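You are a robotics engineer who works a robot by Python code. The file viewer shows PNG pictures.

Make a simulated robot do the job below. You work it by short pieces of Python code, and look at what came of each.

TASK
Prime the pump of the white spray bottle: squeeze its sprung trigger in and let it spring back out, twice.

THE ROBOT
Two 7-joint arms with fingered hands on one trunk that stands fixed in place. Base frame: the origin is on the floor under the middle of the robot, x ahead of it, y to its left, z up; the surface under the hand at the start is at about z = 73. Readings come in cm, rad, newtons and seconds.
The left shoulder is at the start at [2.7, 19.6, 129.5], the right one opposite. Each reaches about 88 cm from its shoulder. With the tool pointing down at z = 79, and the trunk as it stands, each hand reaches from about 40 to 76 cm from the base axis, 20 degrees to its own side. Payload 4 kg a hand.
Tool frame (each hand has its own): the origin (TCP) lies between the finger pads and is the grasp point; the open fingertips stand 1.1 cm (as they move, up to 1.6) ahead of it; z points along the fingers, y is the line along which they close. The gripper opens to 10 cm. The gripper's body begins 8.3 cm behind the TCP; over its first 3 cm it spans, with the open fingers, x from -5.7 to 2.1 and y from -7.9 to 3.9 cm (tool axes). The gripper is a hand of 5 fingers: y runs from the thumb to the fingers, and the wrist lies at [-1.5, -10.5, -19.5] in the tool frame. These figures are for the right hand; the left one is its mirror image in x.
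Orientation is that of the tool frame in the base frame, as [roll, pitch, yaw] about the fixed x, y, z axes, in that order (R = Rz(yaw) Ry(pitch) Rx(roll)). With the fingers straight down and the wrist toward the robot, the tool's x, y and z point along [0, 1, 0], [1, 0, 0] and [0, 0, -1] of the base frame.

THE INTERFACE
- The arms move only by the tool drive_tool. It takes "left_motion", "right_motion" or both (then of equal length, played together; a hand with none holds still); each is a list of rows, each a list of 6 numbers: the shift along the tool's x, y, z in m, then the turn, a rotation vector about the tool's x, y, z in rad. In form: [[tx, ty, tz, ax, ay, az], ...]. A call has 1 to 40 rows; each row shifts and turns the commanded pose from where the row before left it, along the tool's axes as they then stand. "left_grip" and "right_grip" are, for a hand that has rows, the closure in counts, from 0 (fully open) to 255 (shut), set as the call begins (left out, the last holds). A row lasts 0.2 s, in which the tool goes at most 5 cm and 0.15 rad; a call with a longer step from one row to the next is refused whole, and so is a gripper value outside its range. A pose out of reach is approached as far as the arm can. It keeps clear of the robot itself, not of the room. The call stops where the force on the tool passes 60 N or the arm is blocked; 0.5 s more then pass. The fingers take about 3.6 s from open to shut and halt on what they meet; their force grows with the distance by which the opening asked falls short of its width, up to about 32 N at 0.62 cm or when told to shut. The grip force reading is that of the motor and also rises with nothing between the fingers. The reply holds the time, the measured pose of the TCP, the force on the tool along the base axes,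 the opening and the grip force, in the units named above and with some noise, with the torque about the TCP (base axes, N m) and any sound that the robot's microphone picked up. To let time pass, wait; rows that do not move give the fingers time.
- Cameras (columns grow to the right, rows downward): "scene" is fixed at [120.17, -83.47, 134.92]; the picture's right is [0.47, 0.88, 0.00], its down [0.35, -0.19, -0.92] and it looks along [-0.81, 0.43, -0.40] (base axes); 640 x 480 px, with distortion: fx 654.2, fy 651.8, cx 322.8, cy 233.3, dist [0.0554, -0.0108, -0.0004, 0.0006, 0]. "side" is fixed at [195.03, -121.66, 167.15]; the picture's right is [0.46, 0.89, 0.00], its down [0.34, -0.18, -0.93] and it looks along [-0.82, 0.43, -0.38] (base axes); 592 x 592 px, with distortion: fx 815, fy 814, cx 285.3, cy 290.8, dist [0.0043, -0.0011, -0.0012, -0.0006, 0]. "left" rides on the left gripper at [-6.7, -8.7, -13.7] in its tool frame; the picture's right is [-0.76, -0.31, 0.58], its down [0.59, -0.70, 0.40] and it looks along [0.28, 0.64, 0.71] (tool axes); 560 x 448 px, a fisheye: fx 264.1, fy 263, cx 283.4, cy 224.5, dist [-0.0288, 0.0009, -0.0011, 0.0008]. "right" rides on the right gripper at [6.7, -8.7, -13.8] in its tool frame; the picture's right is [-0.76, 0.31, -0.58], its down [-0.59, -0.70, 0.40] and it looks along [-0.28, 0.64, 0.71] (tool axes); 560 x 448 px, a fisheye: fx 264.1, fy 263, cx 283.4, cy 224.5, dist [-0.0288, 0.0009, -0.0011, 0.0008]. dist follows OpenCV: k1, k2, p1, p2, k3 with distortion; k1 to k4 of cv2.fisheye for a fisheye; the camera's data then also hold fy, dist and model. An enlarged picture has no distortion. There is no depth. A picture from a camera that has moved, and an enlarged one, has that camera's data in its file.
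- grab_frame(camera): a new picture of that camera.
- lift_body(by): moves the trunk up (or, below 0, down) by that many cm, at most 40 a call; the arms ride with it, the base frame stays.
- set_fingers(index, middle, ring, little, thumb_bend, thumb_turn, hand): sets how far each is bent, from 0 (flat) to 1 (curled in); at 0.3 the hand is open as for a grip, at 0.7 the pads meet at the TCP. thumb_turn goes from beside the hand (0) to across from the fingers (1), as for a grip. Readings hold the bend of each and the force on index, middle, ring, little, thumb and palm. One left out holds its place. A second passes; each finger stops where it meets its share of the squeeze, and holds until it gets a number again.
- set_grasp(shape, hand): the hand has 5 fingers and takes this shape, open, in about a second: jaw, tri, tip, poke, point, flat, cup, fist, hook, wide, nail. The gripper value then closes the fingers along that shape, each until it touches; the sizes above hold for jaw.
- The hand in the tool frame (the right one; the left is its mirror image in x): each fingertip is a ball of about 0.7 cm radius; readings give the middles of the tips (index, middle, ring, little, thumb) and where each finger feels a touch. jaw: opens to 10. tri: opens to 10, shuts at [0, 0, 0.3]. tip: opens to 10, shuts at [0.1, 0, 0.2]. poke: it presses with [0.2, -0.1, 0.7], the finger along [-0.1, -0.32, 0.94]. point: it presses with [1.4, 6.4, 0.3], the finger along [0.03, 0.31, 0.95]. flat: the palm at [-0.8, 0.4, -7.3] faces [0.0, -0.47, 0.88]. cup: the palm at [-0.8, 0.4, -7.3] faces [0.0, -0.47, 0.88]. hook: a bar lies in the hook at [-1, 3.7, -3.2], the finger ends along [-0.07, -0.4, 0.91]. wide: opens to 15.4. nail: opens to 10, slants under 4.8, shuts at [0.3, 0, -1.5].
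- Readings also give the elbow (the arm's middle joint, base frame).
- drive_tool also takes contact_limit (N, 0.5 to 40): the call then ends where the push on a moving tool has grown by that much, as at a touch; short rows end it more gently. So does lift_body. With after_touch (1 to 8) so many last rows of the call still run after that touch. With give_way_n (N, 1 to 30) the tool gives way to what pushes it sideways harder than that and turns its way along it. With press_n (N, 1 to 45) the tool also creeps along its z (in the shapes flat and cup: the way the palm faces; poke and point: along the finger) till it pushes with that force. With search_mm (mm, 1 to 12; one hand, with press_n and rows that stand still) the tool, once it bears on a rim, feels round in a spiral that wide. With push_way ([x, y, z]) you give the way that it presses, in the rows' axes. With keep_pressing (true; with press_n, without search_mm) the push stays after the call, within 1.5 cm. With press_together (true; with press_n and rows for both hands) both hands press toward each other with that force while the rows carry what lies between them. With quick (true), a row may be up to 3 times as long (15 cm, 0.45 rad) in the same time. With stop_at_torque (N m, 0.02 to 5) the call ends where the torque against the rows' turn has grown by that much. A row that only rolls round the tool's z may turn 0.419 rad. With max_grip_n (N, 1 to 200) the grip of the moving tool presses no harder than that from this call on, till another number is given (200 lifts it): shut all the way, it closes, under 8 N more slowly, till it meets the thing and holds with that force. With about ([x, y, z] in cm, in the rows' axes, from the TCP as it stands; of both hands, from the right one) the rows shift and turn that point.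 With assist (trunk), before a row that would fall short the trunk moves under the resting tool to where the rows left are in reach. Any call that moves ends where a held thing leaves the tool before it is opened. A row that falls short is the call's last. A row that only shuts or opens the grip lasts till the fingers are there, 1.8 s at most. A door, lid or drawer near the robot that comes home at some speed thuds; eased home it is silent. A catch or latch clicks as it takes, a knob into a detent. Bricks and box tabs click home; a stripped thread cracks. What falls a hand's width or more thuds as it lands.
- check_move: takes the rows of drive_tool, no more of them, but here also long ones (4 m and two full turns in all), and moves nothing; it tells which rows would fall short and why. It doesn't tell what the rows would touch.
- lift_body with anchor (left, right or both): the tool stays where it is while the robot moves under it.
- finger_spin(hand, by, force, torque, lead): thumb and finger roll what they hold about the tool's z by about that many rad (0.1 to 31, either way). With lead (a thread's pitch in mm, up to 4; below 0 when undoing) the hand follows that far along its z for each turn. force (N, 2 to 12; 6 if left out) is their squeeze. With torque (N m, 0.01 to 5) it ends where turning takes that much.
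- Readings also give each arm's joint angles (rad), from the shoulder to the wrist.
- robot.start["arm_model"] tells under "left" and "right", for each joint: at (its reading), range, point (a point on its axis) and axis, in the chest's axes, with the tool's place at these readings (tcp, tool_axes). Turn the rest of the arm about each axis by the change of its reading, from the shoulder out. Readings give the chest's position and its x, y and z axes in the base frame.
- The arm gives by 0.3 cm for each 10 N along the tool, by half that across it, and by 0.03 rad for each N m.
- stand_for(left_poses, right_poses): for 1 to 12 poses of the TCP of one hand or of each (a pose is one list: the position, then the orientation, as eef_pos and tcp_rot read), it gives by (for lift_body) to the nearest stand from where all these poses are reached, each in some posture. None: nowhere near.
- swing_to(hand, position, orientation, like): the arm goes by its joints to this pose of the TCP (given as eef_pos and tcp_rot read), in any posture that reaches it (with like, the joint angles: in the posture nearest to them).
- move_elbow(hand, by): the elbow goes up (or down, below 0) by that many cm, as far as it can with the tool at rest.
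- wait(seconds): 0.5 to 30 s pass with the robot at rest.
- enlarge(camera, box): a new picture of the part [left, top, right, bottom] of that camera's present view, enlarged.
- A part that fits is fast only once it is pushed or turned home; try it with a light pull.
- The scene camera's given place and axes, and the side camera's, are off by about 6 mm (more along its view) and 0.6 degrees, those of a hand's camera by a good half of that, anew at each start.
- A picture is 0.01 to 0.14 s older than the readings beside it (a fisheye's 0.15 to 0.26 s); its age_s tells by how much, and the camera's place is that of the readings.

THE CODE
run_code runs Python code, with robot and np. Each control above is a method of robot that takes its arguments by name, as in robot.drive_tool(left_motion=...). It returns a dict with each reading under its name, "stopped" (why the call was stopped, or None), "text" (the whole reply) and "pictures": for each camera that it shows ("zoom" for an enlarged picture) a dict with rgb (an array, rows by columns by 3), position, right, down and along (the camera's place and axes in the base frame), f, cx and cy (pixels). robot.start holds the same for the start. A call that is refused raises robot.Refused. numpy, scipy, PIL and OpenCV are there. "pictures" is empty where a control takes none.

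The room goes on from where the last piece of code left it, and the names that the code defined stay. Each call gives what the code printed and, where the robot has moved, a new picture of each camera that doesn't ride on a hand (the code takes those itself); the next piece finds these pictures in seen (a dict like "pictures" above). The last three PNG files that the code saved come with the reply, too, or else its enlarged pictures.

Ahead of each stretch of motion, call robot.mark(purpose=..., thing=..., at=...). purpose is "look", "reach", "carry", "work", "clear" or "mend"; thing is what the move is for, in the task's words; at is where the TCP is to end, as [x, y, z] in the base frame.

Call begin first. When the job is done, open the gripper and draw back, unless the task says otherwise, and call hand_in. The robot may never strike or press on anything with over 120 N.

Request:
begin()

```text
The code runs in /workdir/runs/start0.
time: 0.0
left_eef_pos: [30.71, -5.81, 94.36]
left_tcp_rot: [-3.139, -0.001, 1.571]
left_wrist_force: [-0.2, 0.3, 0.1]
left_ft_torque: [0.01, 0.02, -0.01]
left_gripper_width: 9.98
left_gripper_force: 0.1
left_shape: jaw
left_bend: [0.3, 0.3, 0.3, 0.3, 0.3, 0.98]
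left_finger forces: [0.0, 0.0, 0.0, 0.0, 0.1, 0.0]
left_fingertips: [[-0.59, 5.47, -0.05], [1.09, 5.77, 0.39], [2.81, 5.77, 0.02], [4.31, 5.25, -2.1], [0.02, -5.92, 0.26]]
left_joint angles: [-0.009, -0.049, -0.909, 2.272, -0.56, -1.805, 0.627]
left_elbow: [3.45, 15.5, 95.48]
right_eef_pos: [15.08, -56.75, 98.43]
right_tcp_rot: [-3.14, 0.001, 1.57]
right_wrist_force: [-0.4, 0.9, -0.3]
right_ft_torque: [-0.02, -0.01, 0.01]
right_gripper_width: 9.97
right_gripper_force: 0.0
right_shape: jaw
right_bend: [0.3, 0.3, 0.3, 0.3, 0.3, 0.98]
right_finger forces: [0.1, 0.1, 0.0, 0.0, 0.1, 0.2]
right_fingertips: [[0.63, 5.53, 0.01], [-1.13, 5.67, 0.45], [-2.81, 5.63, -0.01], [-4.3, 5.29, -2.07], [0.02, -5.86, 0.3]]
right_joint angles: [-0.717, 0.447, 1.29, 2.023, 1.333, -1.466, -0.637]
right_elbow: [-16.76, -36.91, 106.95]
trunk travel left (down, up): [-49.2, 25.5]
chest position: [0.62, 0.03, 129.52]
chest axes: [[0.9997, 0.0002, -0.0231], [-0.0002, 1.0, 0.0002], [0.0231, -0.0002, 0.9997]]
at 0 s; pictures: scene, side
```

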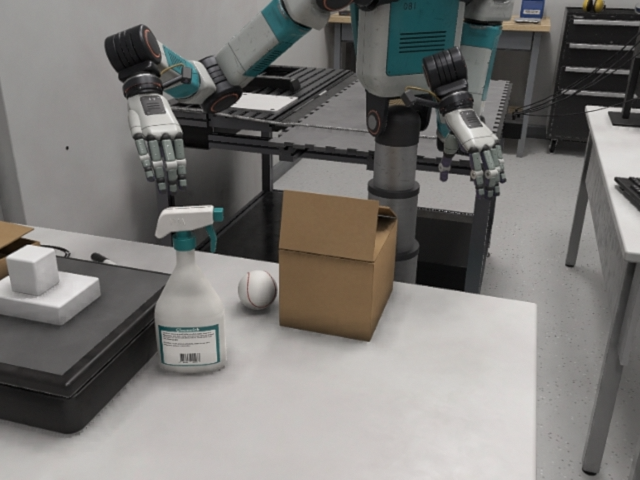

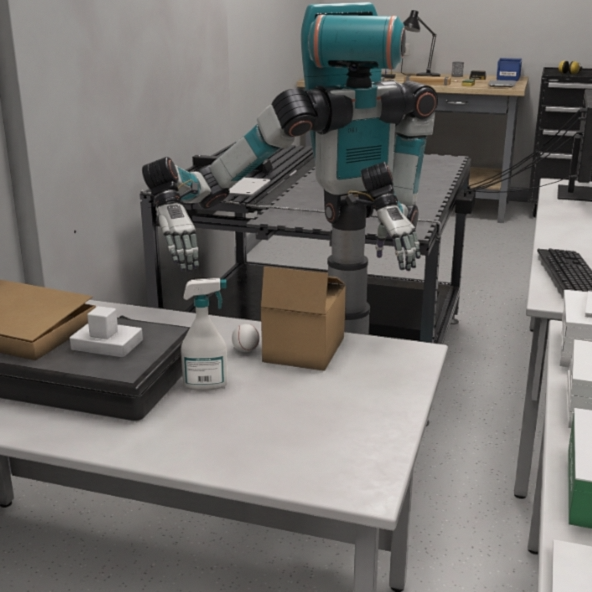

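```python
from PIL import Image
print(robot.start.keys())
for k,v in robot.start['pictures'].items():
    print(k,{a:b for a,b in v.items() if a!='rgb'})
z1=robot.enlarge(camera='scene',box=[140,190,250,280])['pictures']['zoom']
z2=robot.enlarge(camera='side',box=[165,265,245,335])['pictures']['zoom']
z3=robot.enlarge(camera='scene',box=[80,180,340,390])['pictures']['zoom']
for i,z in enumerate([z1,z2,z3]):
    print({a:b for a,b in z.items() if a!='rgb'}, z['rgb'].shape)
    Image.fromarray(z['rgb']).save(f'z{i}.png')
print(robot.start['arm_model'])
```

```text
dict_keys(['stopped', 'text', 'time', 'left_eef_pos', 'left_tcp_rot', 'left_wrist_force', 'left_ft_torque', 'left_gripper_width', 'left_gripper_force', 'left_shape', 'left_bend', 'left_finger forces', 'left_fingertips', 'left_joint angles', 'left_elbow', 'right_eef_pos', 'right_tcp_rot', 'right_wrist_force', 'right_ft_torque', 'right_gripper_width', 'right_gripper_force', 'right_shape', 'right_bend', 'right_finger forces', 'right_fingertips', 'right_joint angles', 'right_elbow', 'trunk travel left (down, up)', 'chest position', 'chest axes', 'pictures', 'arm_model'])
scene {'position': array([120.17, -83.47, 134.92]), 'right': array([0.4703, 0.8825, 0.    ]), 'down': array([ 0.3525, -0.1878, -0.9168]), 'along': array([-0.8091,  0.4311, -0.3994]), 'f': 654.2, 'cx': 322.8, 'cy': 233.3, 'fy': 651.8, 'dist': array([ 0.0554, -0.0108, -0.0004,  0.0006,  0.    ]), 'model': 'radial', 'age_s': 0.043}
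right {'position': array([  6.5 , -50.13, 112.26]), 'right': array([ 0.3065, -0.758 ,  0.5759]), 'down': array([-0.7031, -0.5881, -0.3998]), 'along': array([ 0.6416, -0.2824, -0.7131]), 'f': 264.1, 'cx': 283.4, 'cy': 224.5, 'fy': 263.0, 'dist': array([-0.0288,  0.0009, -0.0011,  0.0008]), 'model': 'fisheye', 'age_s': 0.181}
left {'position': array([ 22.07, -12.34, 108.02]), 'right': array([-0.3075, -0.7575, -0.5759]), 'down': array([-0.7038,  0.5884, -0.3982]), 'along': array([ 0.6404,  0.2827, -0.714 ]), 'f': 264.1, 'cx': 283.4, 'cy': 224.5, 'fy': 263.0, 'dist': array([-0.0288,  0.0009, -0.0011,  0.0008]), 'model': 'fisheye', 'age_s': 0.17}
side {'position': array([ 195.03, -121.66,  167.15]), 'right': array([0.4622, 0.8868, 0.    ]), 'down': array([ 0.336 , -0.1751, -0.9254]), 'along': array([-0.8207,  0.4277, -0.3789]), 'f': 815.0, 'cx': 285.3, 'cy': 290.8, 'fy': 814.0, 'dist': array([ 0.0043, -0.0011, -0.0012, -0.0006,  0.    ]), 'model': 'radial', 'age_s': 0.014}
{'position': array([120.17, -83.47, 134.92]), 'right': array([0.4703, 0.8825, 0.    ]), 'down': array([ 0.3525, -0.1878, -0.9168]), 'along': array([-0.8091,  0.4311, -0.3994]), 'f': 3480.5, 'cx': 997.7, 'cy': 230.9, 'age_s': 0.043} (480, 640, 3)
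{'position': array([ 195.03, -121.66,  167.15]), 'right': array([0.4622, 0.8868, 0.    ]), 'down': array([ 0.336 , -0.1751, -0.9254]), 'along': array([-0.8207,  0.4277, -0.3789]), 'f': 6032.9, 'cx': 890.4, 'cy': 227.6, 'age_s': 0.014} (592, 592, 3)
{'position': array([120.17, -83.47, 134.92]), 'right': array([0.4703, 0.8825, 0.    ]), 'down': array([ 0.3525, -0.1878, -0.9168]), 'along': array([-0.8091,  0.4311, -0.3994]), 'f': 1493.0, 'cx': 575.4, 'cy': 122.0, 'age_s': 0.043} (480, 640, 3)
{'left': {'at': [-0.0082, -0.04835, -0.90897, 2.27224, -0.56025, -1.80502, 0.6271], 'range': [[-1.15192, 2.96706], [-0.40143, 2.56563], [-2.56563, 2.56563], [0.03491, 2.51327], [-2.86234, 2.86234], [-2.00713, 2.00713], [-3.00197, 3.00197]], 'point': [[1.97, 12.54, 0.02], [1.97, 19.64, 0.02], [1.89, 19.14, -10.26], [3.57, 15.58, -34.15], [9.57, 8.14, -29.62], [19.8, -4.16, -15.18], [23.21, -4.16, -19.5]], 'axis': [[0.0, -1.0, 0.0002], [1.0, 0.0, -0.008], [0.008, 0.0485, 0.9988], [-0.7886, -0.6138, 0.0361], [-0.4749, 0.5706, -0.67], [-0.4605, -0.8099, -0.3634], [-0.6193, -0.0002, 0.7851]], 'slides': [False, False, False, False, False, False, False], 'tcp': [30.75, -5.65, -34.44], 'tool_axes': [[-0.0003, 1.0, 0.0], [0.9998, 0.0003, 0.0221], [0.0221, 0.0, -0.9998]]}, 'right': {'at': [-0.71733, 0.44646, 1.2905, 2.02249, 1.33291, -1.46695, -0.63687], 'range': [[-1.15192, 2.96706], [-0.40143, 2.56563], [-2.56563, 2.56563], [0.03491, 2.51327], [-2.86234, 2.86234], [-2.00713, 2.00713], [-3.00197, 3.00197]], 'point': [[1.97, -12.5, 0.03], [1.97, -19.6, 0.03], [-4.13, -24.04, -6.97], [-16.91, -37.06, -22.9], [-10.88, -45.39, -20.38], [4.02, -58.12, -11.45], [7.43, -58.12, -15.77]], 'axis': [[0.0, -1.0, 0.0002], [-0.7537, 0.0001, 0.6572], [-0.5928, -0.4319, -0.6798], [-0.6458, -0.2494, 0.7216], [0.6916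, -0.5913, 0.4147], [-0.4664, -0.8041, -0.3687], [0.6202, -0.0001, -0.7845]], 'slides': [False, False, False, False, False, False, False], 'tcp': [14.99, -56.63, -30.7], 'tool_axes': [[-0.0001, 1.0, -0.0002], [0.9997, 0.0001, 0.0232], [0.0232, -0.0002, -0.9997]]}}
at 0 s; pictures: z0.png, z1.png, z2.png
```

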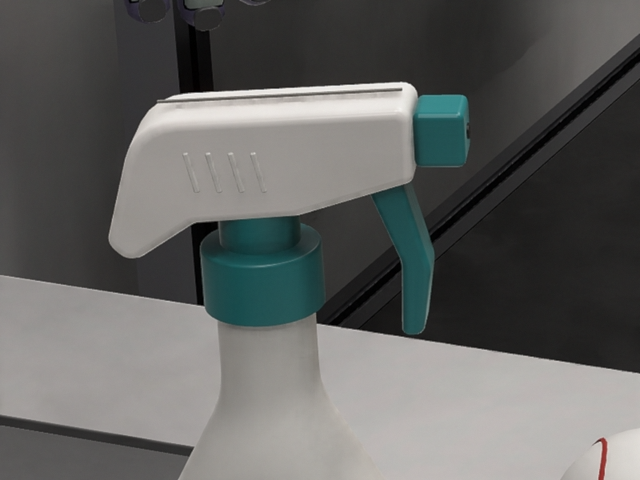

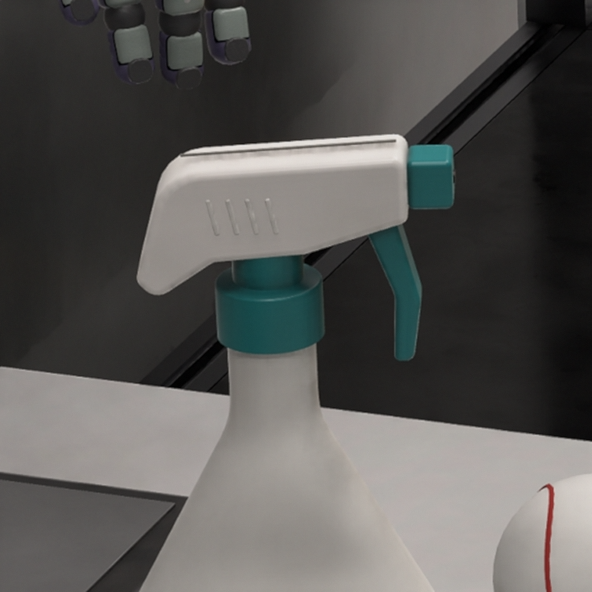

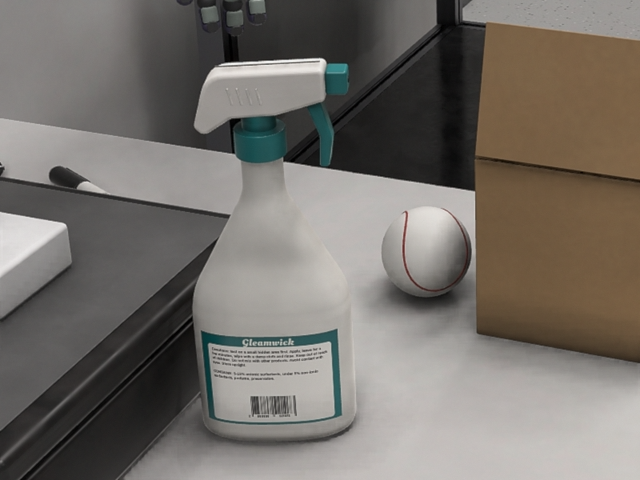

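```python
pr=robot.grab_frame(camera='right')['pictures']['right']
pl=robot.grab_frame(camera='left')['pictures']['left']
Image.fromarray(pr['rgb']).resize((1120,896),Image.LANCZOS).save('r.png')
Image.fromarray(pl['rgb']).resize((1120,896),Image.LANCZOS).save('l.png')
```

```text
at 0 s; pictures: r.png, l.png
```

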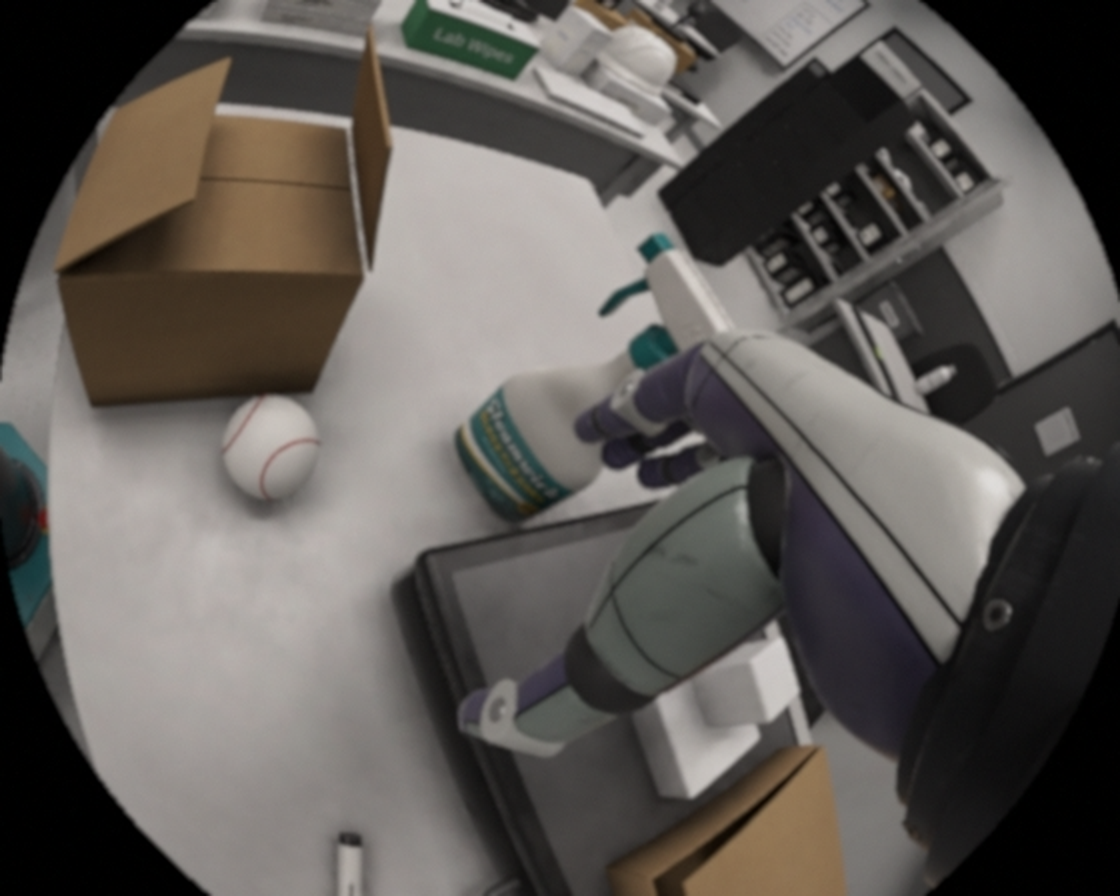

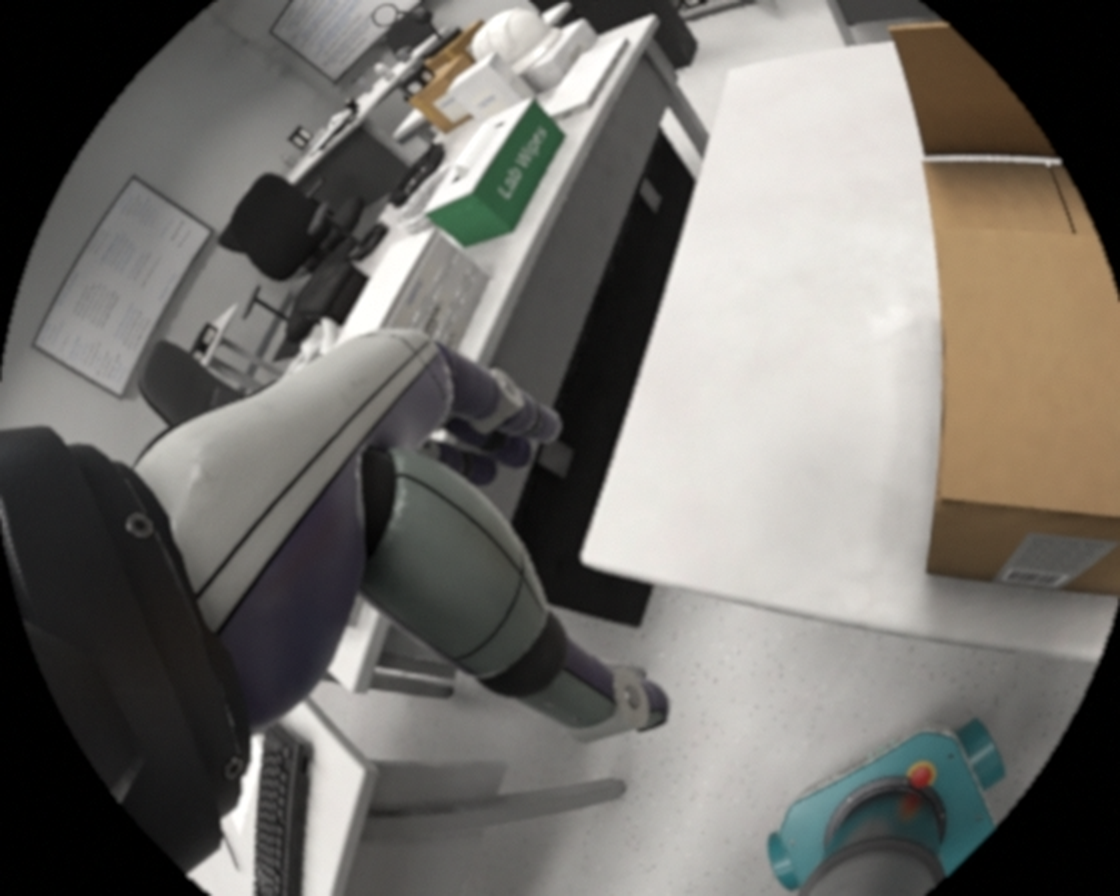

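```python
z4=robot.enlarge(camera='right',box=[280,105,380,195])['pictures']['zoom']
z5=robot.enlarge(camera='right',box=[200,100,400,290])['pictures']['zoom']
z6=robot.enlarge(camera='side',box=[140,260,290,410])['pictures']['zoom']
for i,z in enumerate([z4,z5,z6]):
    print({a:b for a,b in z.items() if a!='rgb'}, z['rgb'].shape)
    Image.fromarray(z['rgb']).save(f'z{i}.png')
```

```text
{'position': array([  6.5 , -50.13, 112.26]), 'right': array([ 0.3065, -0.758 ,  0.5759]), 'down': array([-0.7031, -0.5881, -0.3998]), 'along': array([ 0.6416, -0.2824, -0.7131]), 'f': 1293.3, 'cx': 17.6, 'cy': 689.3, 'age_s': 0.181} (560, 560, 3)
{'position': array([  6.5 , -50.13, 112.26]), 'right': array([ 0.3065, -0.758 ,  0.5759]), 'down': array([-0.7031, -0.5881, -0.3998]), 'along': array([ 0.6416, -0.2824, -0.7131]), 'f': 633.9, 'cx': 227.4, 'cy': 370.8, 'age_s': 0.181} (560, 560, 3)
{'position': array([ 195.03, -121.66,  167.15]), 'right': array([0.4622, 0.8868, 0.    ]), 'down': array([ 0.336 , -0.1751, -0.9254]), 'along': array([-0.8207,  0.4277, -0.3789]), 'f': 3211.7, 'cx': 572.9, 'cy': 121.4, 'age_s': 0.014} (592, 592, 3)
at 0 s; pictures: z0.png, z1.png, z2.png
```

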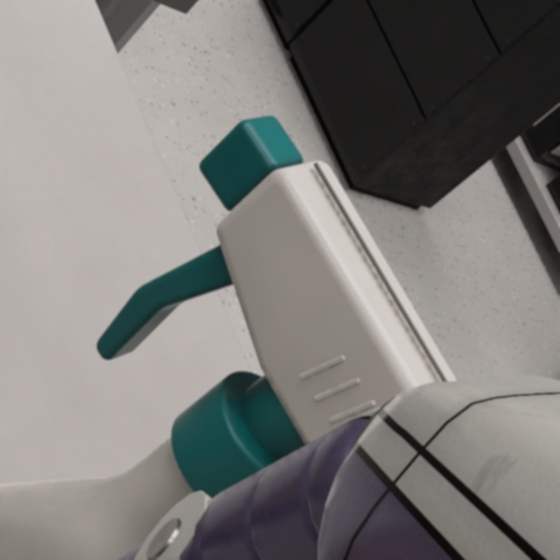

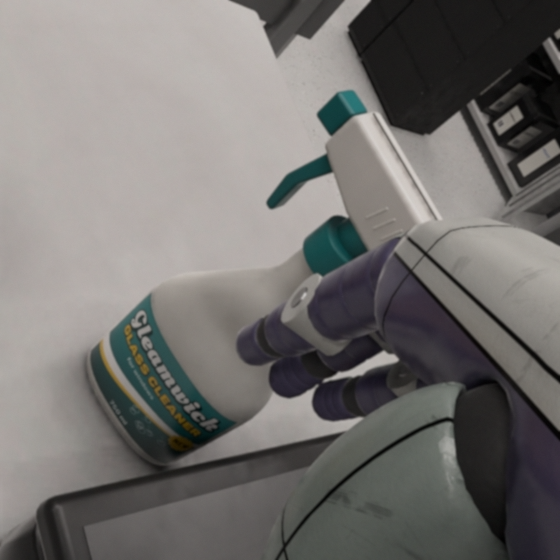

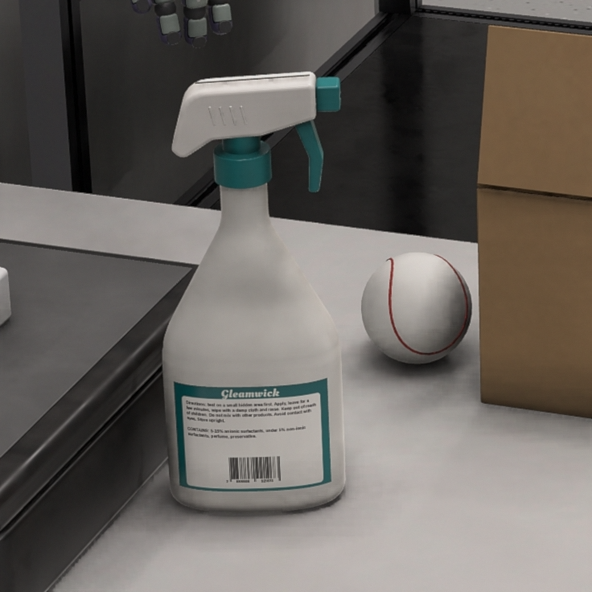

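```python
import cv2
from scipy.spatial.transform import Rotation as Rot
np.set_printoptions(precision=2,suppress=True)
def ray(p,u,v):
    if 'dist' in p:
        K=np.array([[p['f'],0,p['cx']],[0,p['fy'],p['cy']],[0,0,1]])
        pt=np.array([[[u,v]]],float)
        x,y=(cv2.fisheye.undistortPoints(pt,K,np.array(p['dist'])) if p['model']=='fisheye' else cv2.undistortPoints(pt,K,np.array(p['dist'])))[0,0]
    else:
        x=(u-p['cx'])/p['f'];y=(v-p['cy'])/p.get('fy',p['f'])
    d=x*p['right']+y*p['down']+p['along']
    return np.array(p['position']),d/np.linalg.norm(d)
def tri(*obs):
    A=np.zeros((3,3));b=np.zeros(3);rs=[ray(*o) for o in obs]
    for o,d in rs:
        M=np.eye(3)-np.outer(d,d);A+=M;b+=M@o
    X=np.linalg.solve(A,b)
    return X,np.array([np.linalg.norm(np.cross(X-o,d)) for o,d in rs])
def onz(p,u,v,z):
    o,d=ray(p,u,v);return o+d*(z-o[2])/d[2]
def onplane(p,u,v,P,n):
    o,d=ray(p,u,v);return o+d*((P-o)@n)/(d@n)
def proj(p,X):
    X=np.atleast_2d(X)-p['position']
    c=np.stack([X@p['right'],X@p['down'],X@p['along']],1)
    if 'dist' in p:
        K=np.array([[p['f'],0,p['cx']],[0,p['fy'],p['cy']],[0,0,1]])
        if p['model']=='fisheye':
            return cv2.fisheye.projectPoints(c[None],np.zeros(3),np.zeros(3),K,np.array(p['dist']))[0][0]
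        return cv2.projectPoints(c,np.zeros(3),np.zeros(3),K,np.array(p['dist']))[0][:,0]
    return np.stack([p['cx']+p['f']*c[:,0]/c[:,2],p['cy']+p['f']*c[:,1]/c[:,2]],1)
print('tip',tri((z1,413,330),(z2,405,357),(z4,106,351)))
print('knee',tri((z1,419,260),(z2,409,294),(z4,153,295)))
print('nozzle',tri((z1,441,130),(z2,431,177),(z4,252,162)))
print('collar',tri((z1,263,274),(z2,270,306),(z4,228,438)))
print('line front',tri((z1,401,89),(z2,396,141),(z4,316,165)))
print('ball',tri((z3,427,251),(z6,416,308),(pr,135.5,223.5)))
S=robot.start['pictures']
print('box corner bottom',tri((S['scene'],279,325),(S['side'],263,361),(pr,157,195)))
print('scale corner', tri((z6,195,265),(pr,210,277)))
```

```text
tip (array([ 35.26, -56.13,  93.  ]), array([0.8 , 0.86, 0.14]))
knee (array([ 35.33, -55.9 ,  95.11]), array([0.76, 0.83, 0.16]))
nozzle (array([ 35.91, -55.29,  99.06]), array([0.73, 0.8 , 0.24]))
collar (array([ 33.38, -59.65,  94.72]), array([0.83, 0.77, 0.08]))
line front (array([ 35.45, -56.21, 100.26]), array([0.72, 0.81, 0.28]))
ball (array([ 21.34, -43.53,  76.75]), array([0.95, 0.93, 0.02]))
box corner bottom (array([ 29.26, -42.65,  73.39]), array([1.11, 1.04, 0.1 ]))
scale corner (array([ 19.39, -56.62,  81.21]), array([0.57, 0.57]))
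at 0 s; pictures: none, as the robot has not moved
```

```python
h1=robot.enlarge(camera='scene',box=[110,110,217,210])['pictures']['zoom']
h2=robot.enlarge(camera='side',box=[135,185,235,285])['pictures']['zoom']
h3=robot.enlarge(camera='scene',box=[420,100,527,205])['pictures']['zoom']
h4=robot.enlarge(camera='side',box=[345,185,445,285])['pictures']['zoom']
def pose(r,h='right'):
    return np.array(r[h+'_eef_pos']),Rot.from_euler('xyz',r[h+'_tcp_rot']).as_matrix()
def tips(r,h='right'):
    p,R=pose(r,h);return p+np.array(r[h+'_fingertips'])@R.T
def draw(p,X,name,rad=0.7,sc=1.5):
    im=cv2.resize(p['rgb'],None,fx=sc,fy=sc,interpolation=cv2.INTER_CUBIC)
    for x,uv in zip(np.atleast_2d(X),proj(p,X)):
        r=rad*p['f']/((x-p['position'])@p['along'])
        cv2.circle(im,(int(round((uv[0]+.5)*sc)),int(round((uv[1]+.5)*sc))),max(1,int(r*sc)),(255,0,0),1)
    Image.fromarray(im).save(name)
st=robot.start
draw(h1,tips(st),'a.png');draw(h2,tips(st),'b.png');draw(h3,tips(st,'left'),'c.png')
print(proj(h1,tips(st))*1.5,proj(h2,tips(st))*1.5,proj(h3,tips(st,'left'))*1.5)
```

```text
[[622.15 589.3 ]
 [549.68 621.95]
 [473.75 614.3 ]
 [394.16 533.04]
 [461.38 464.36]] [[508.49 702.  ]
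 [450.45 729.13]
 [390.84 722.78]
 [330.48 656.05]
 [342.14 590.98]] [[541.81 648.57]
 [597.43 657.36]
 [649.12 633.54]
 [687.71 543.1 ]
 [289.14 531.73]]
at 0 s; pictures: a.png, b.png, c.png
```

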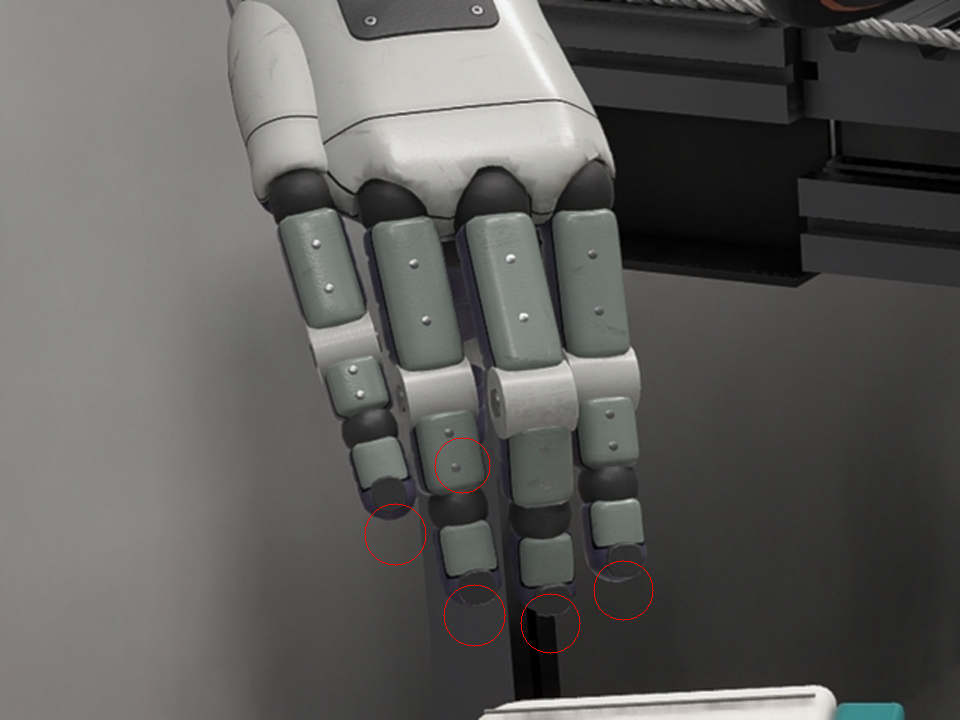

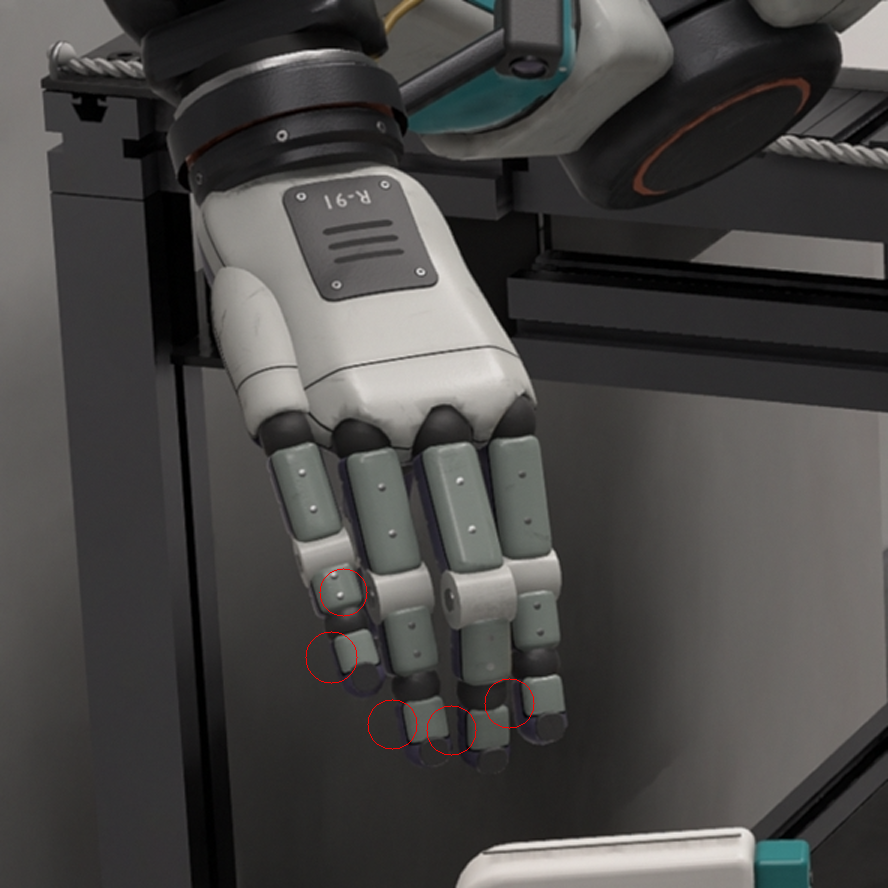

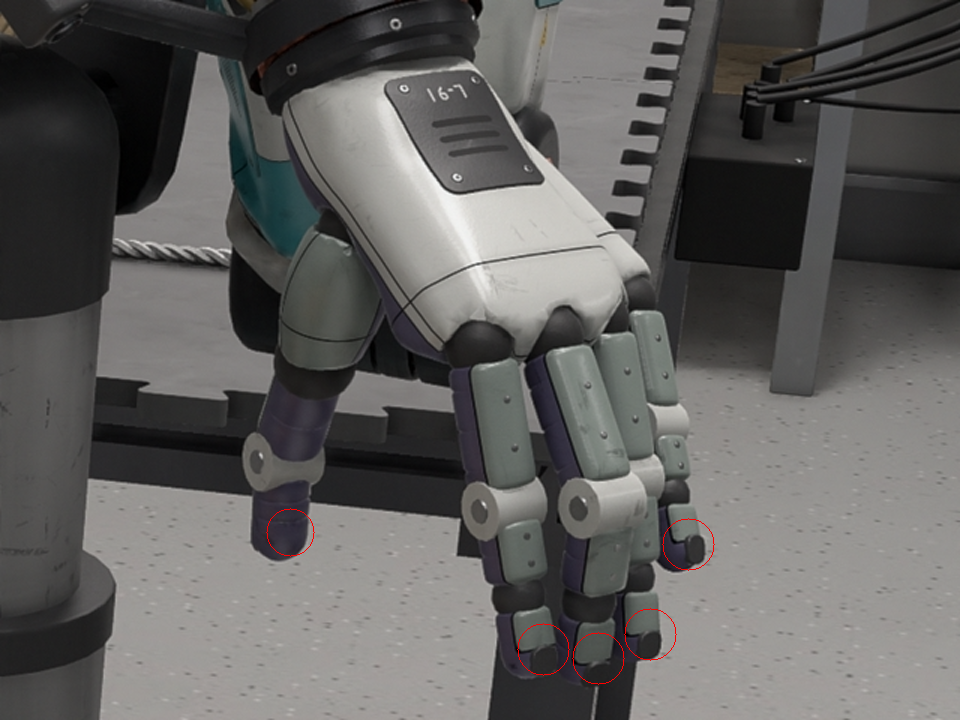

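```python
h5=robot.enlarge(camera='right',box=[210,180,410,400])['pictures']['zoom']
draw(h4,tips(st,'left'),'a.png');draw(h5,tips(st),'b.png');draw(z5,tips(st),'c.png')
print(proj(h4,tips(st,'left'))*1.5,proj(h5,tips(st))*1.5,proj(z5,tips(st))*1.5)
```

```text
[[475.24 721.84]
 [528.78 729.9 ]
 [578.67 708.13]
 [615.06 625.28]
 [272.76 609.1 ]] [[336.82 111.75]
 [375.7  152.98]
 [429.68 182.56]
 [521.21 195.87]
 [173.87 572.89]] [[ 382.26  516.6 ]
 [ 430.22  567.47]
 [ 496.81  603.95]
 [ 609.71  620.36]
 [ 181.26 1085.42]]
at 0 s; pictures: a.png, b.png, c.png
```

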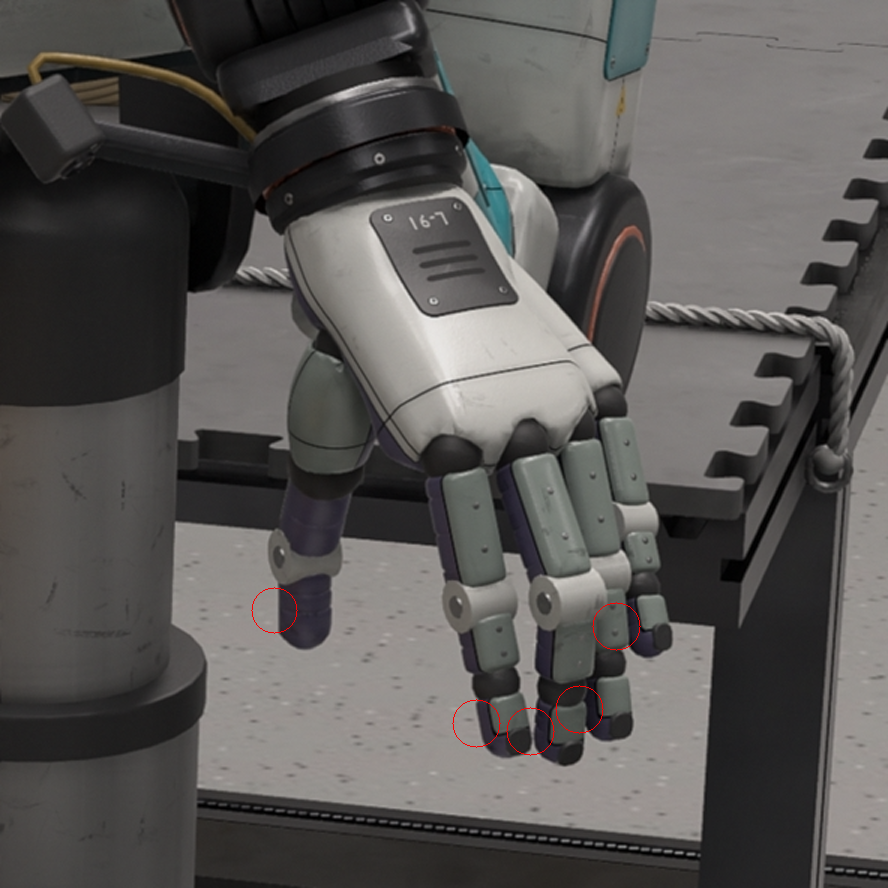

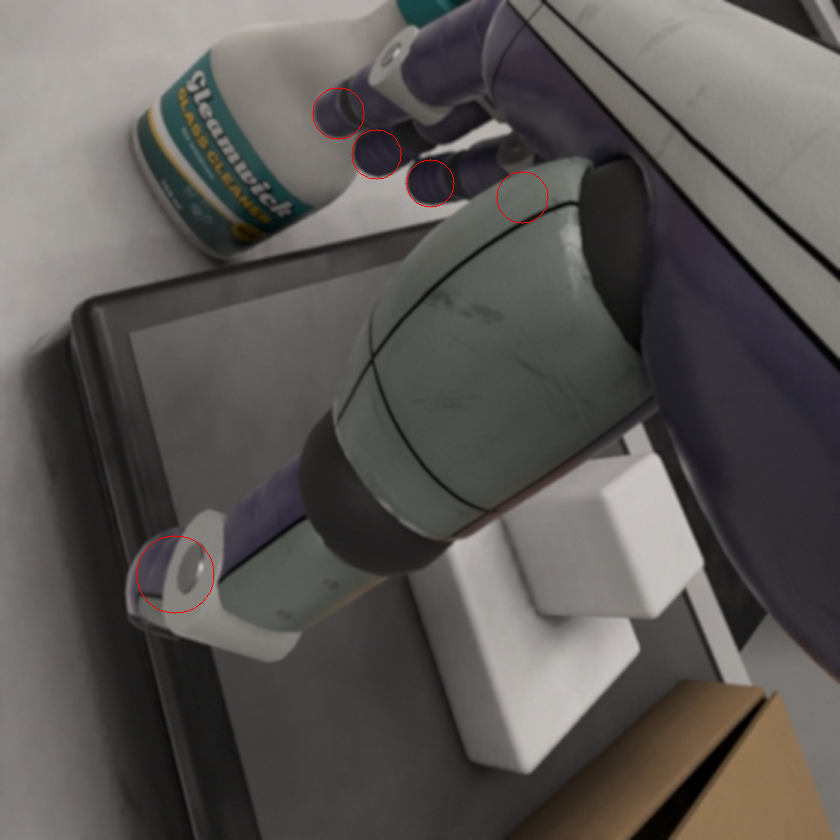

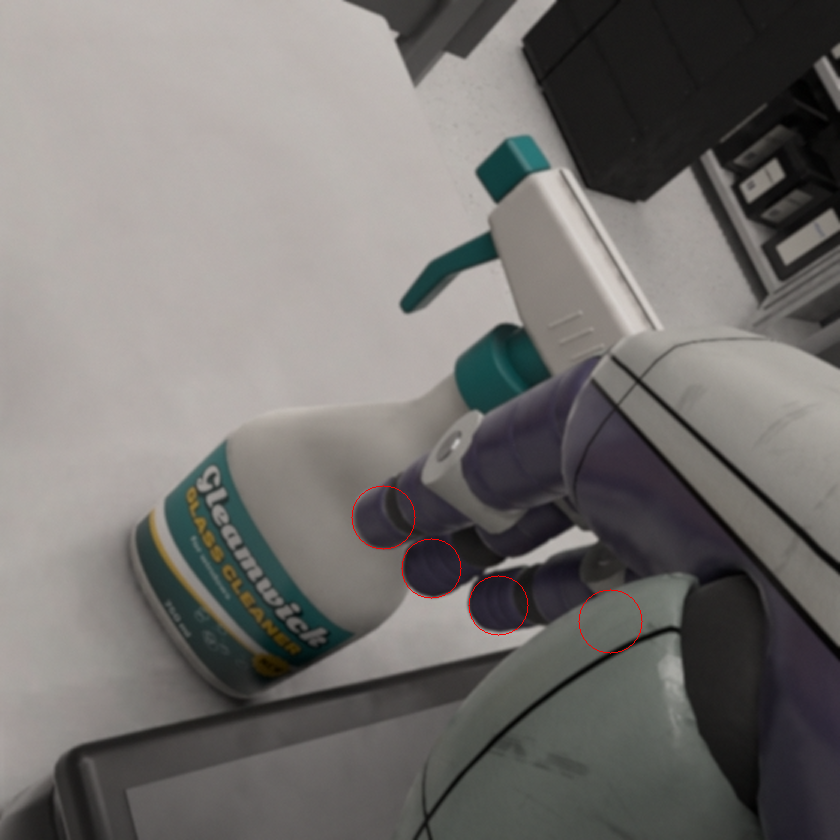

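```python
from scipy.optimize import least_squares
def corr(p,c):
    q=dict(p);R=Rot.from_rotvec(c[3:]).as_matrix()
    q['position']=p['position']+c[:3]
    for k in('right','down','along'):q[k]=R@p[k]
    return q
tr,tl=tips(st),tips(st,'left')
known=[]
def addk(cam,p,X,uv):
    for x,u in zip(X,uv):known.append((cam,p,x,np.array(u)/1.5-.5))
addk(0,h1,tr[:4],[(615,552),(543,586),(468,577),(387,492)])
addk(0,h3,tl,[(527,651),(588,660),(637,637),(682,547),(279,533)])
addk(1,h2,tr[:4],[(541,720),(484,748),(425,741),(360,672)])
addk(1,h4,tl,[(505,731),(559,741),(609,718),(648,634),(305,623)])
addk(2,z5,tr[:3],[(383,517),(431,568),(497,604)])
addk(2,h5,tr[4:],[(170,574)])
pts={'tip':[(0,z1,413,330),(1,z2,405,357),(2,z4,106,351)],
'knee':[(0,z1,419,260),(1,z2,409,294),(2,z4,153,295)],
'nozzle':[(0,z1,441,130),(1,z2,431,177),(2,z4,252,162)],
'collar':[(0,z1,263,274),(1,z2,270,306),(2,z4,228,438)],
'line':[(0,z1,401,89),(1,z2,396,141),(2,z4,316,165)],
'ball':[(0,z3,427,251),(1,z6,416,308),(2,pr,135.3,223.3)],
'boxc':[(0,S['scene'],279,325),(1,S['side'],263,361),(2,pr,157,195)]}
names=list(pts)
X0=np.concatenate([tri(*[o[1:] for o in pts[n]])[0] for n in names])
def res(v):
    C=v[:18].reshape(3,6);X=v[18:].reshape(-1,3);r=[]
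    for cam,p,x,uv in known:
        q=corr(p,C[cam]);o,d=ray(q,*uv);r+=list(np.cross(x-o,d)/0.1)
    for n,x in zip(names,X):
        for cam,p,u,w in pts[n]:
            q=corr(p,C[cam]);o,d=ray(q,u,w);r+=list(np.cross(x-o,d)/(0.25 if n=='boxc' else 0.06))
    for i,s in enumerate([1,1,.55]):
        r+=list(C[i,:3]/(.6*s))+list(C[i,3:]/(.008*s))
    return np.array(r)
sol=least_squares(res,np.concatenate([np.zeros(18),X0]))
C=sol.x[:18].reshape(3,6);P=dict(zip(names,sol.x[18:].reshape(-1,3)))
print(C[:,:3],np.degrees(C[:,3:]),sol.cost)
for n in names:print(n,P[n])
for n in ['tip','knee','nozzle','line']:
    d=P[n]-P['collar'];print(n,np.degrees(np.arctan2(d[1],d[0])),np.hypot(*d[:2]))
Z1,Z3,Z2,Z6,Z4,Z5,PR=corr(z1,C[0]),corr(z3,C[0]),corr(z2,C[1]),corr(z6,C[1]),corr(z4,C[2]),corr(z5,C[2]),corr(pr,C[2])
SC,SD=corr(S['scene'],C[0]),corr(S['side'],C[1])
zt=P['line'][2]
for p,a,b in [(Z1,(401,89),(158,101)),(Z2,(396,141),(181,155)),(Z4,(316,165),(445,380))]:
    d=onz(p,*a,zt)-onz(p,*b,zt);print('line az',np.degrees(np.arctan2(d[1],d[0])),np.linalg.norm(d))
print('box top corner',tri((SC,279,250),(SD,262,307),(PR,183,137)))
print('flap top near',tri((SC,283,190),(SD,264,266),(PR,195.5,75)))
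print('flap top far',tri((SC,378,200),(SD,327,271),(PR,185,14)))
print('box bottom rear',onz(PR,46,203,73),'box bottom far',onz(SC,370,341,73),onz(SC,394,285,73))
print('scale corner',tri((Z6,195,265),(PR,210,277)))
print('cube',tri((SC,57,249),(PR,392,319)))
```

```text
[[ 0.22 -0.27 -0.39]
 [-0.06 -0.14 -0.16]
 [-0.02  0.06 -0.02]] [[ 0.87 -0.46  0.16]
 [-0.17  0.26  0.11]
 [-0.46  0.02  0.01]] 19.85067691422987
tip [ 35.3  -56.35  92.9 ]
knee [ 35.36 -56.13  95.01]
nozzle [ 35.89 -55.5   98.96]
collar [ 33.47 -59.9   94.61]
line [ 35.44 -56.44 100.16]
ball [ 21.31 -43.72  76.66]
boxc [ 29.25 -42.84  73.32]
tip 62.770316851174066 3.990054267128202
knee 63.47232296929309 4.218201000285916
nozzle 61.27668357542741 5.018990145985139
line 60.46827034207655 3.9829328457420683
line az 72.580977804418 6.417473171869856
line az 72.20632446450216 6.540635353364274
line az 58.3463991316793 5.66488238316544
box top corner (array([ 29.39, -42.83,  88.13]), array([0.19, 0.13, 0.07]))
flap top near (array([ 27.61, -41.28,  97.98]), array([0.11, 0.15, 0.04]))
flap top far (array([ 38.71, -29.98,  98.18]), array([0.12, 0.29, 0.22]))
box bottom rear [ 15.26 -28.75  73.  ] box bottom far [ 40.4  -31.08  73.  ] [ 25.12 -16.01  73.  ]
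scale corner (array([ 19.05, -57.05,  81.69]), array([0.91, 0.91]))
cube (array([ 22.44, -76.94,  92.78]), array([0.89, 0.89]))
at 0 s; pictures: none, as the robot has not moved
```

```python
ns=[]
for p,a,b in [(Z1,(401,89),(158,101)),(Z2,(396,141),(181,155)),(Z4,(316,165),(445,380))]:
    n=np.cross(ray(p,*a)[1],ray(p,*b)[1]);ns.append(n/np.linalg.norm(n))
d=np.linalg.svd(np.array(ns))[2][-1];d*=np.sign(d[1]);print('top line',np.degrees(np.arctan2(d[1],d[0])),np.degrees(np.arcsin(d[2])))
for p,a,b,z in [(Z3,(201,331),(336,329),81),(Z6,(174,382),(327,379),81),(Z3,(209,417),(342,416),74.5),(Z6,(180,485),(331,481),74.5)]:
    d=onz(p,*b,z)-onz(p,*a,z);print('label az',np.degrees(np.arctan2(d[1],d[0])),np.linalg.norm(d))
az=np.radians(62.5);U=np.array([np.cos(az),np.sin(az),0]);V=np.array([np.sin(az),-np.cos(az),0]);A=np.array([*P['collar'][:2],0])
def prof(p,u,v,off=0):
    x=onplane(p,u,v,A+off*V,V)-A;return np.array([x@U,x[2]])
for n,uv,off in [('trig tip front',(424,331),.5),('trig tip back',(403,331),.5),('knee front',(431,262),.5),('knee back',(403,265),.5),('trig top front',(405,187),.5),('trig top back',(373,196),.5),('collar L top',(201,250),0),('collar R top',(323,243),0),('collar L bot',(205,305),0),('collar R bot',(326,298),0),('neck L',(220,380),0),('neck R',(320,372),0),('shoulder L',(180,478),0),('shoulder R',(378,478),0),('tail bot',(130,258),1.2),('tail end',(108,238),1),('tail in',(192,222),1.2),('head front bot',(412,182),1.2),('head mid bot',(298,215),1.2),('nozzle end',(468,130),0),('nozzle bot',(463,166),.8),('top rear',(158,101),0),('stem L',(219,230),0),('stem R',(299,225),0)]:
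    print(n,prof(Z1,*uv,off))
for n,uv in [('body L',(193,305)),('body R',(351,300)),('base L',(205,420)),('base R',(356,412))]:print(n,prof(Z3,*uv))
for z in (80,81,82):
    print(z,'scanner',onz(PR,210,277,z),onz(Z6,197,265,z),onz(SC,68,378,z),onz(SD,136,382,z),onz(PR,322,252,z))
t1=robot.enlarge(camera='right',box=[290,125,345,175])['pictures']['zoom']
Image.fromarray(t1['rgb']).save('a.png')
t2=robot.enlarge(camera='right',box=[180,230,440,448])['pictures']['zoom']
Image.fromarray(t2['rgb']).save('b.png')
t3=robot.enlarge(camera='scene',box=[0,200,240,440])['pictures']['zoom']
Image.fromarray(t3['rgb']).save('c.png')
```

```text
top line 64.98291659813611 2.8564601206160147
label az 65.34143392966398 9.031455220321824
label az 64.5445311711479 9.067865426163392
label az 64.27593200858843 9.096566971994575
label az 65.25532439331705 9.027783803985145
trig tip front [ 4.36 93.12]
trig tip back [ 3.78 93.12]
knee front [ 4.66 95.23]
knee back [ 3.88 95.13]
trig top front [ 4.06 97.46]
trig top back [ 3.17 97.18]
collar L top [-1.75 95.28]
collar R top [ 1.63 95.54]
collar L bot [-1.77 93.6 ]
collar R bot [ 1.61 93.86]
neck L [-1.52 91.29]
neck R [ 1.3  91.57]
shoulder L [-2.87 88.17]
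shoulder R [ 2.75 88.25]
tail bot [-3.42 95.54]
tail end [-4.02 96.04]
tail in [-1.65 96.64]
head front bot [ 4.37 97.9 ]
head mid bot [ 1.23 96.89]
nozzle end [ 5.77 98.96]
nozzle bot [ 5.71 98.23]
top rear [-2.59 99.68]
stem L [-1.21 95.89]
stem R [ 1.   96.07]
body L [-5.47 82.25]
body R [ 5.26 82.78]
base L [-5.42 72.93]
base R [ 5.22 73.73]
80 scanner [ 20.07 -56.52  80.  ] [ 15.21 -56.49  80.  ] [ 38.85 -78.71  80.  ] [ 37.04 -77.76  80.  ] [ 36.09 -72.41  80.  ]
81 scanner [ 19.65 -56.32  81.  ] [ 17.28 -57.24  81.  ] [ 40.34 -78.8   81.  ] [ 38.85 -78.27  81.  ] [ 35.17 -71.72  81.  ]
82 scanner [ 19.23 -56.12  82.  ] [ 19.35 -57.99  82.  ] [ 41.84 -78.9   82.  ] [ 40.67 -78.78  82.  ] [ 34.25 -71.02  82.  ]
at 0 s; pictures: a.png, b.png, c.png
```

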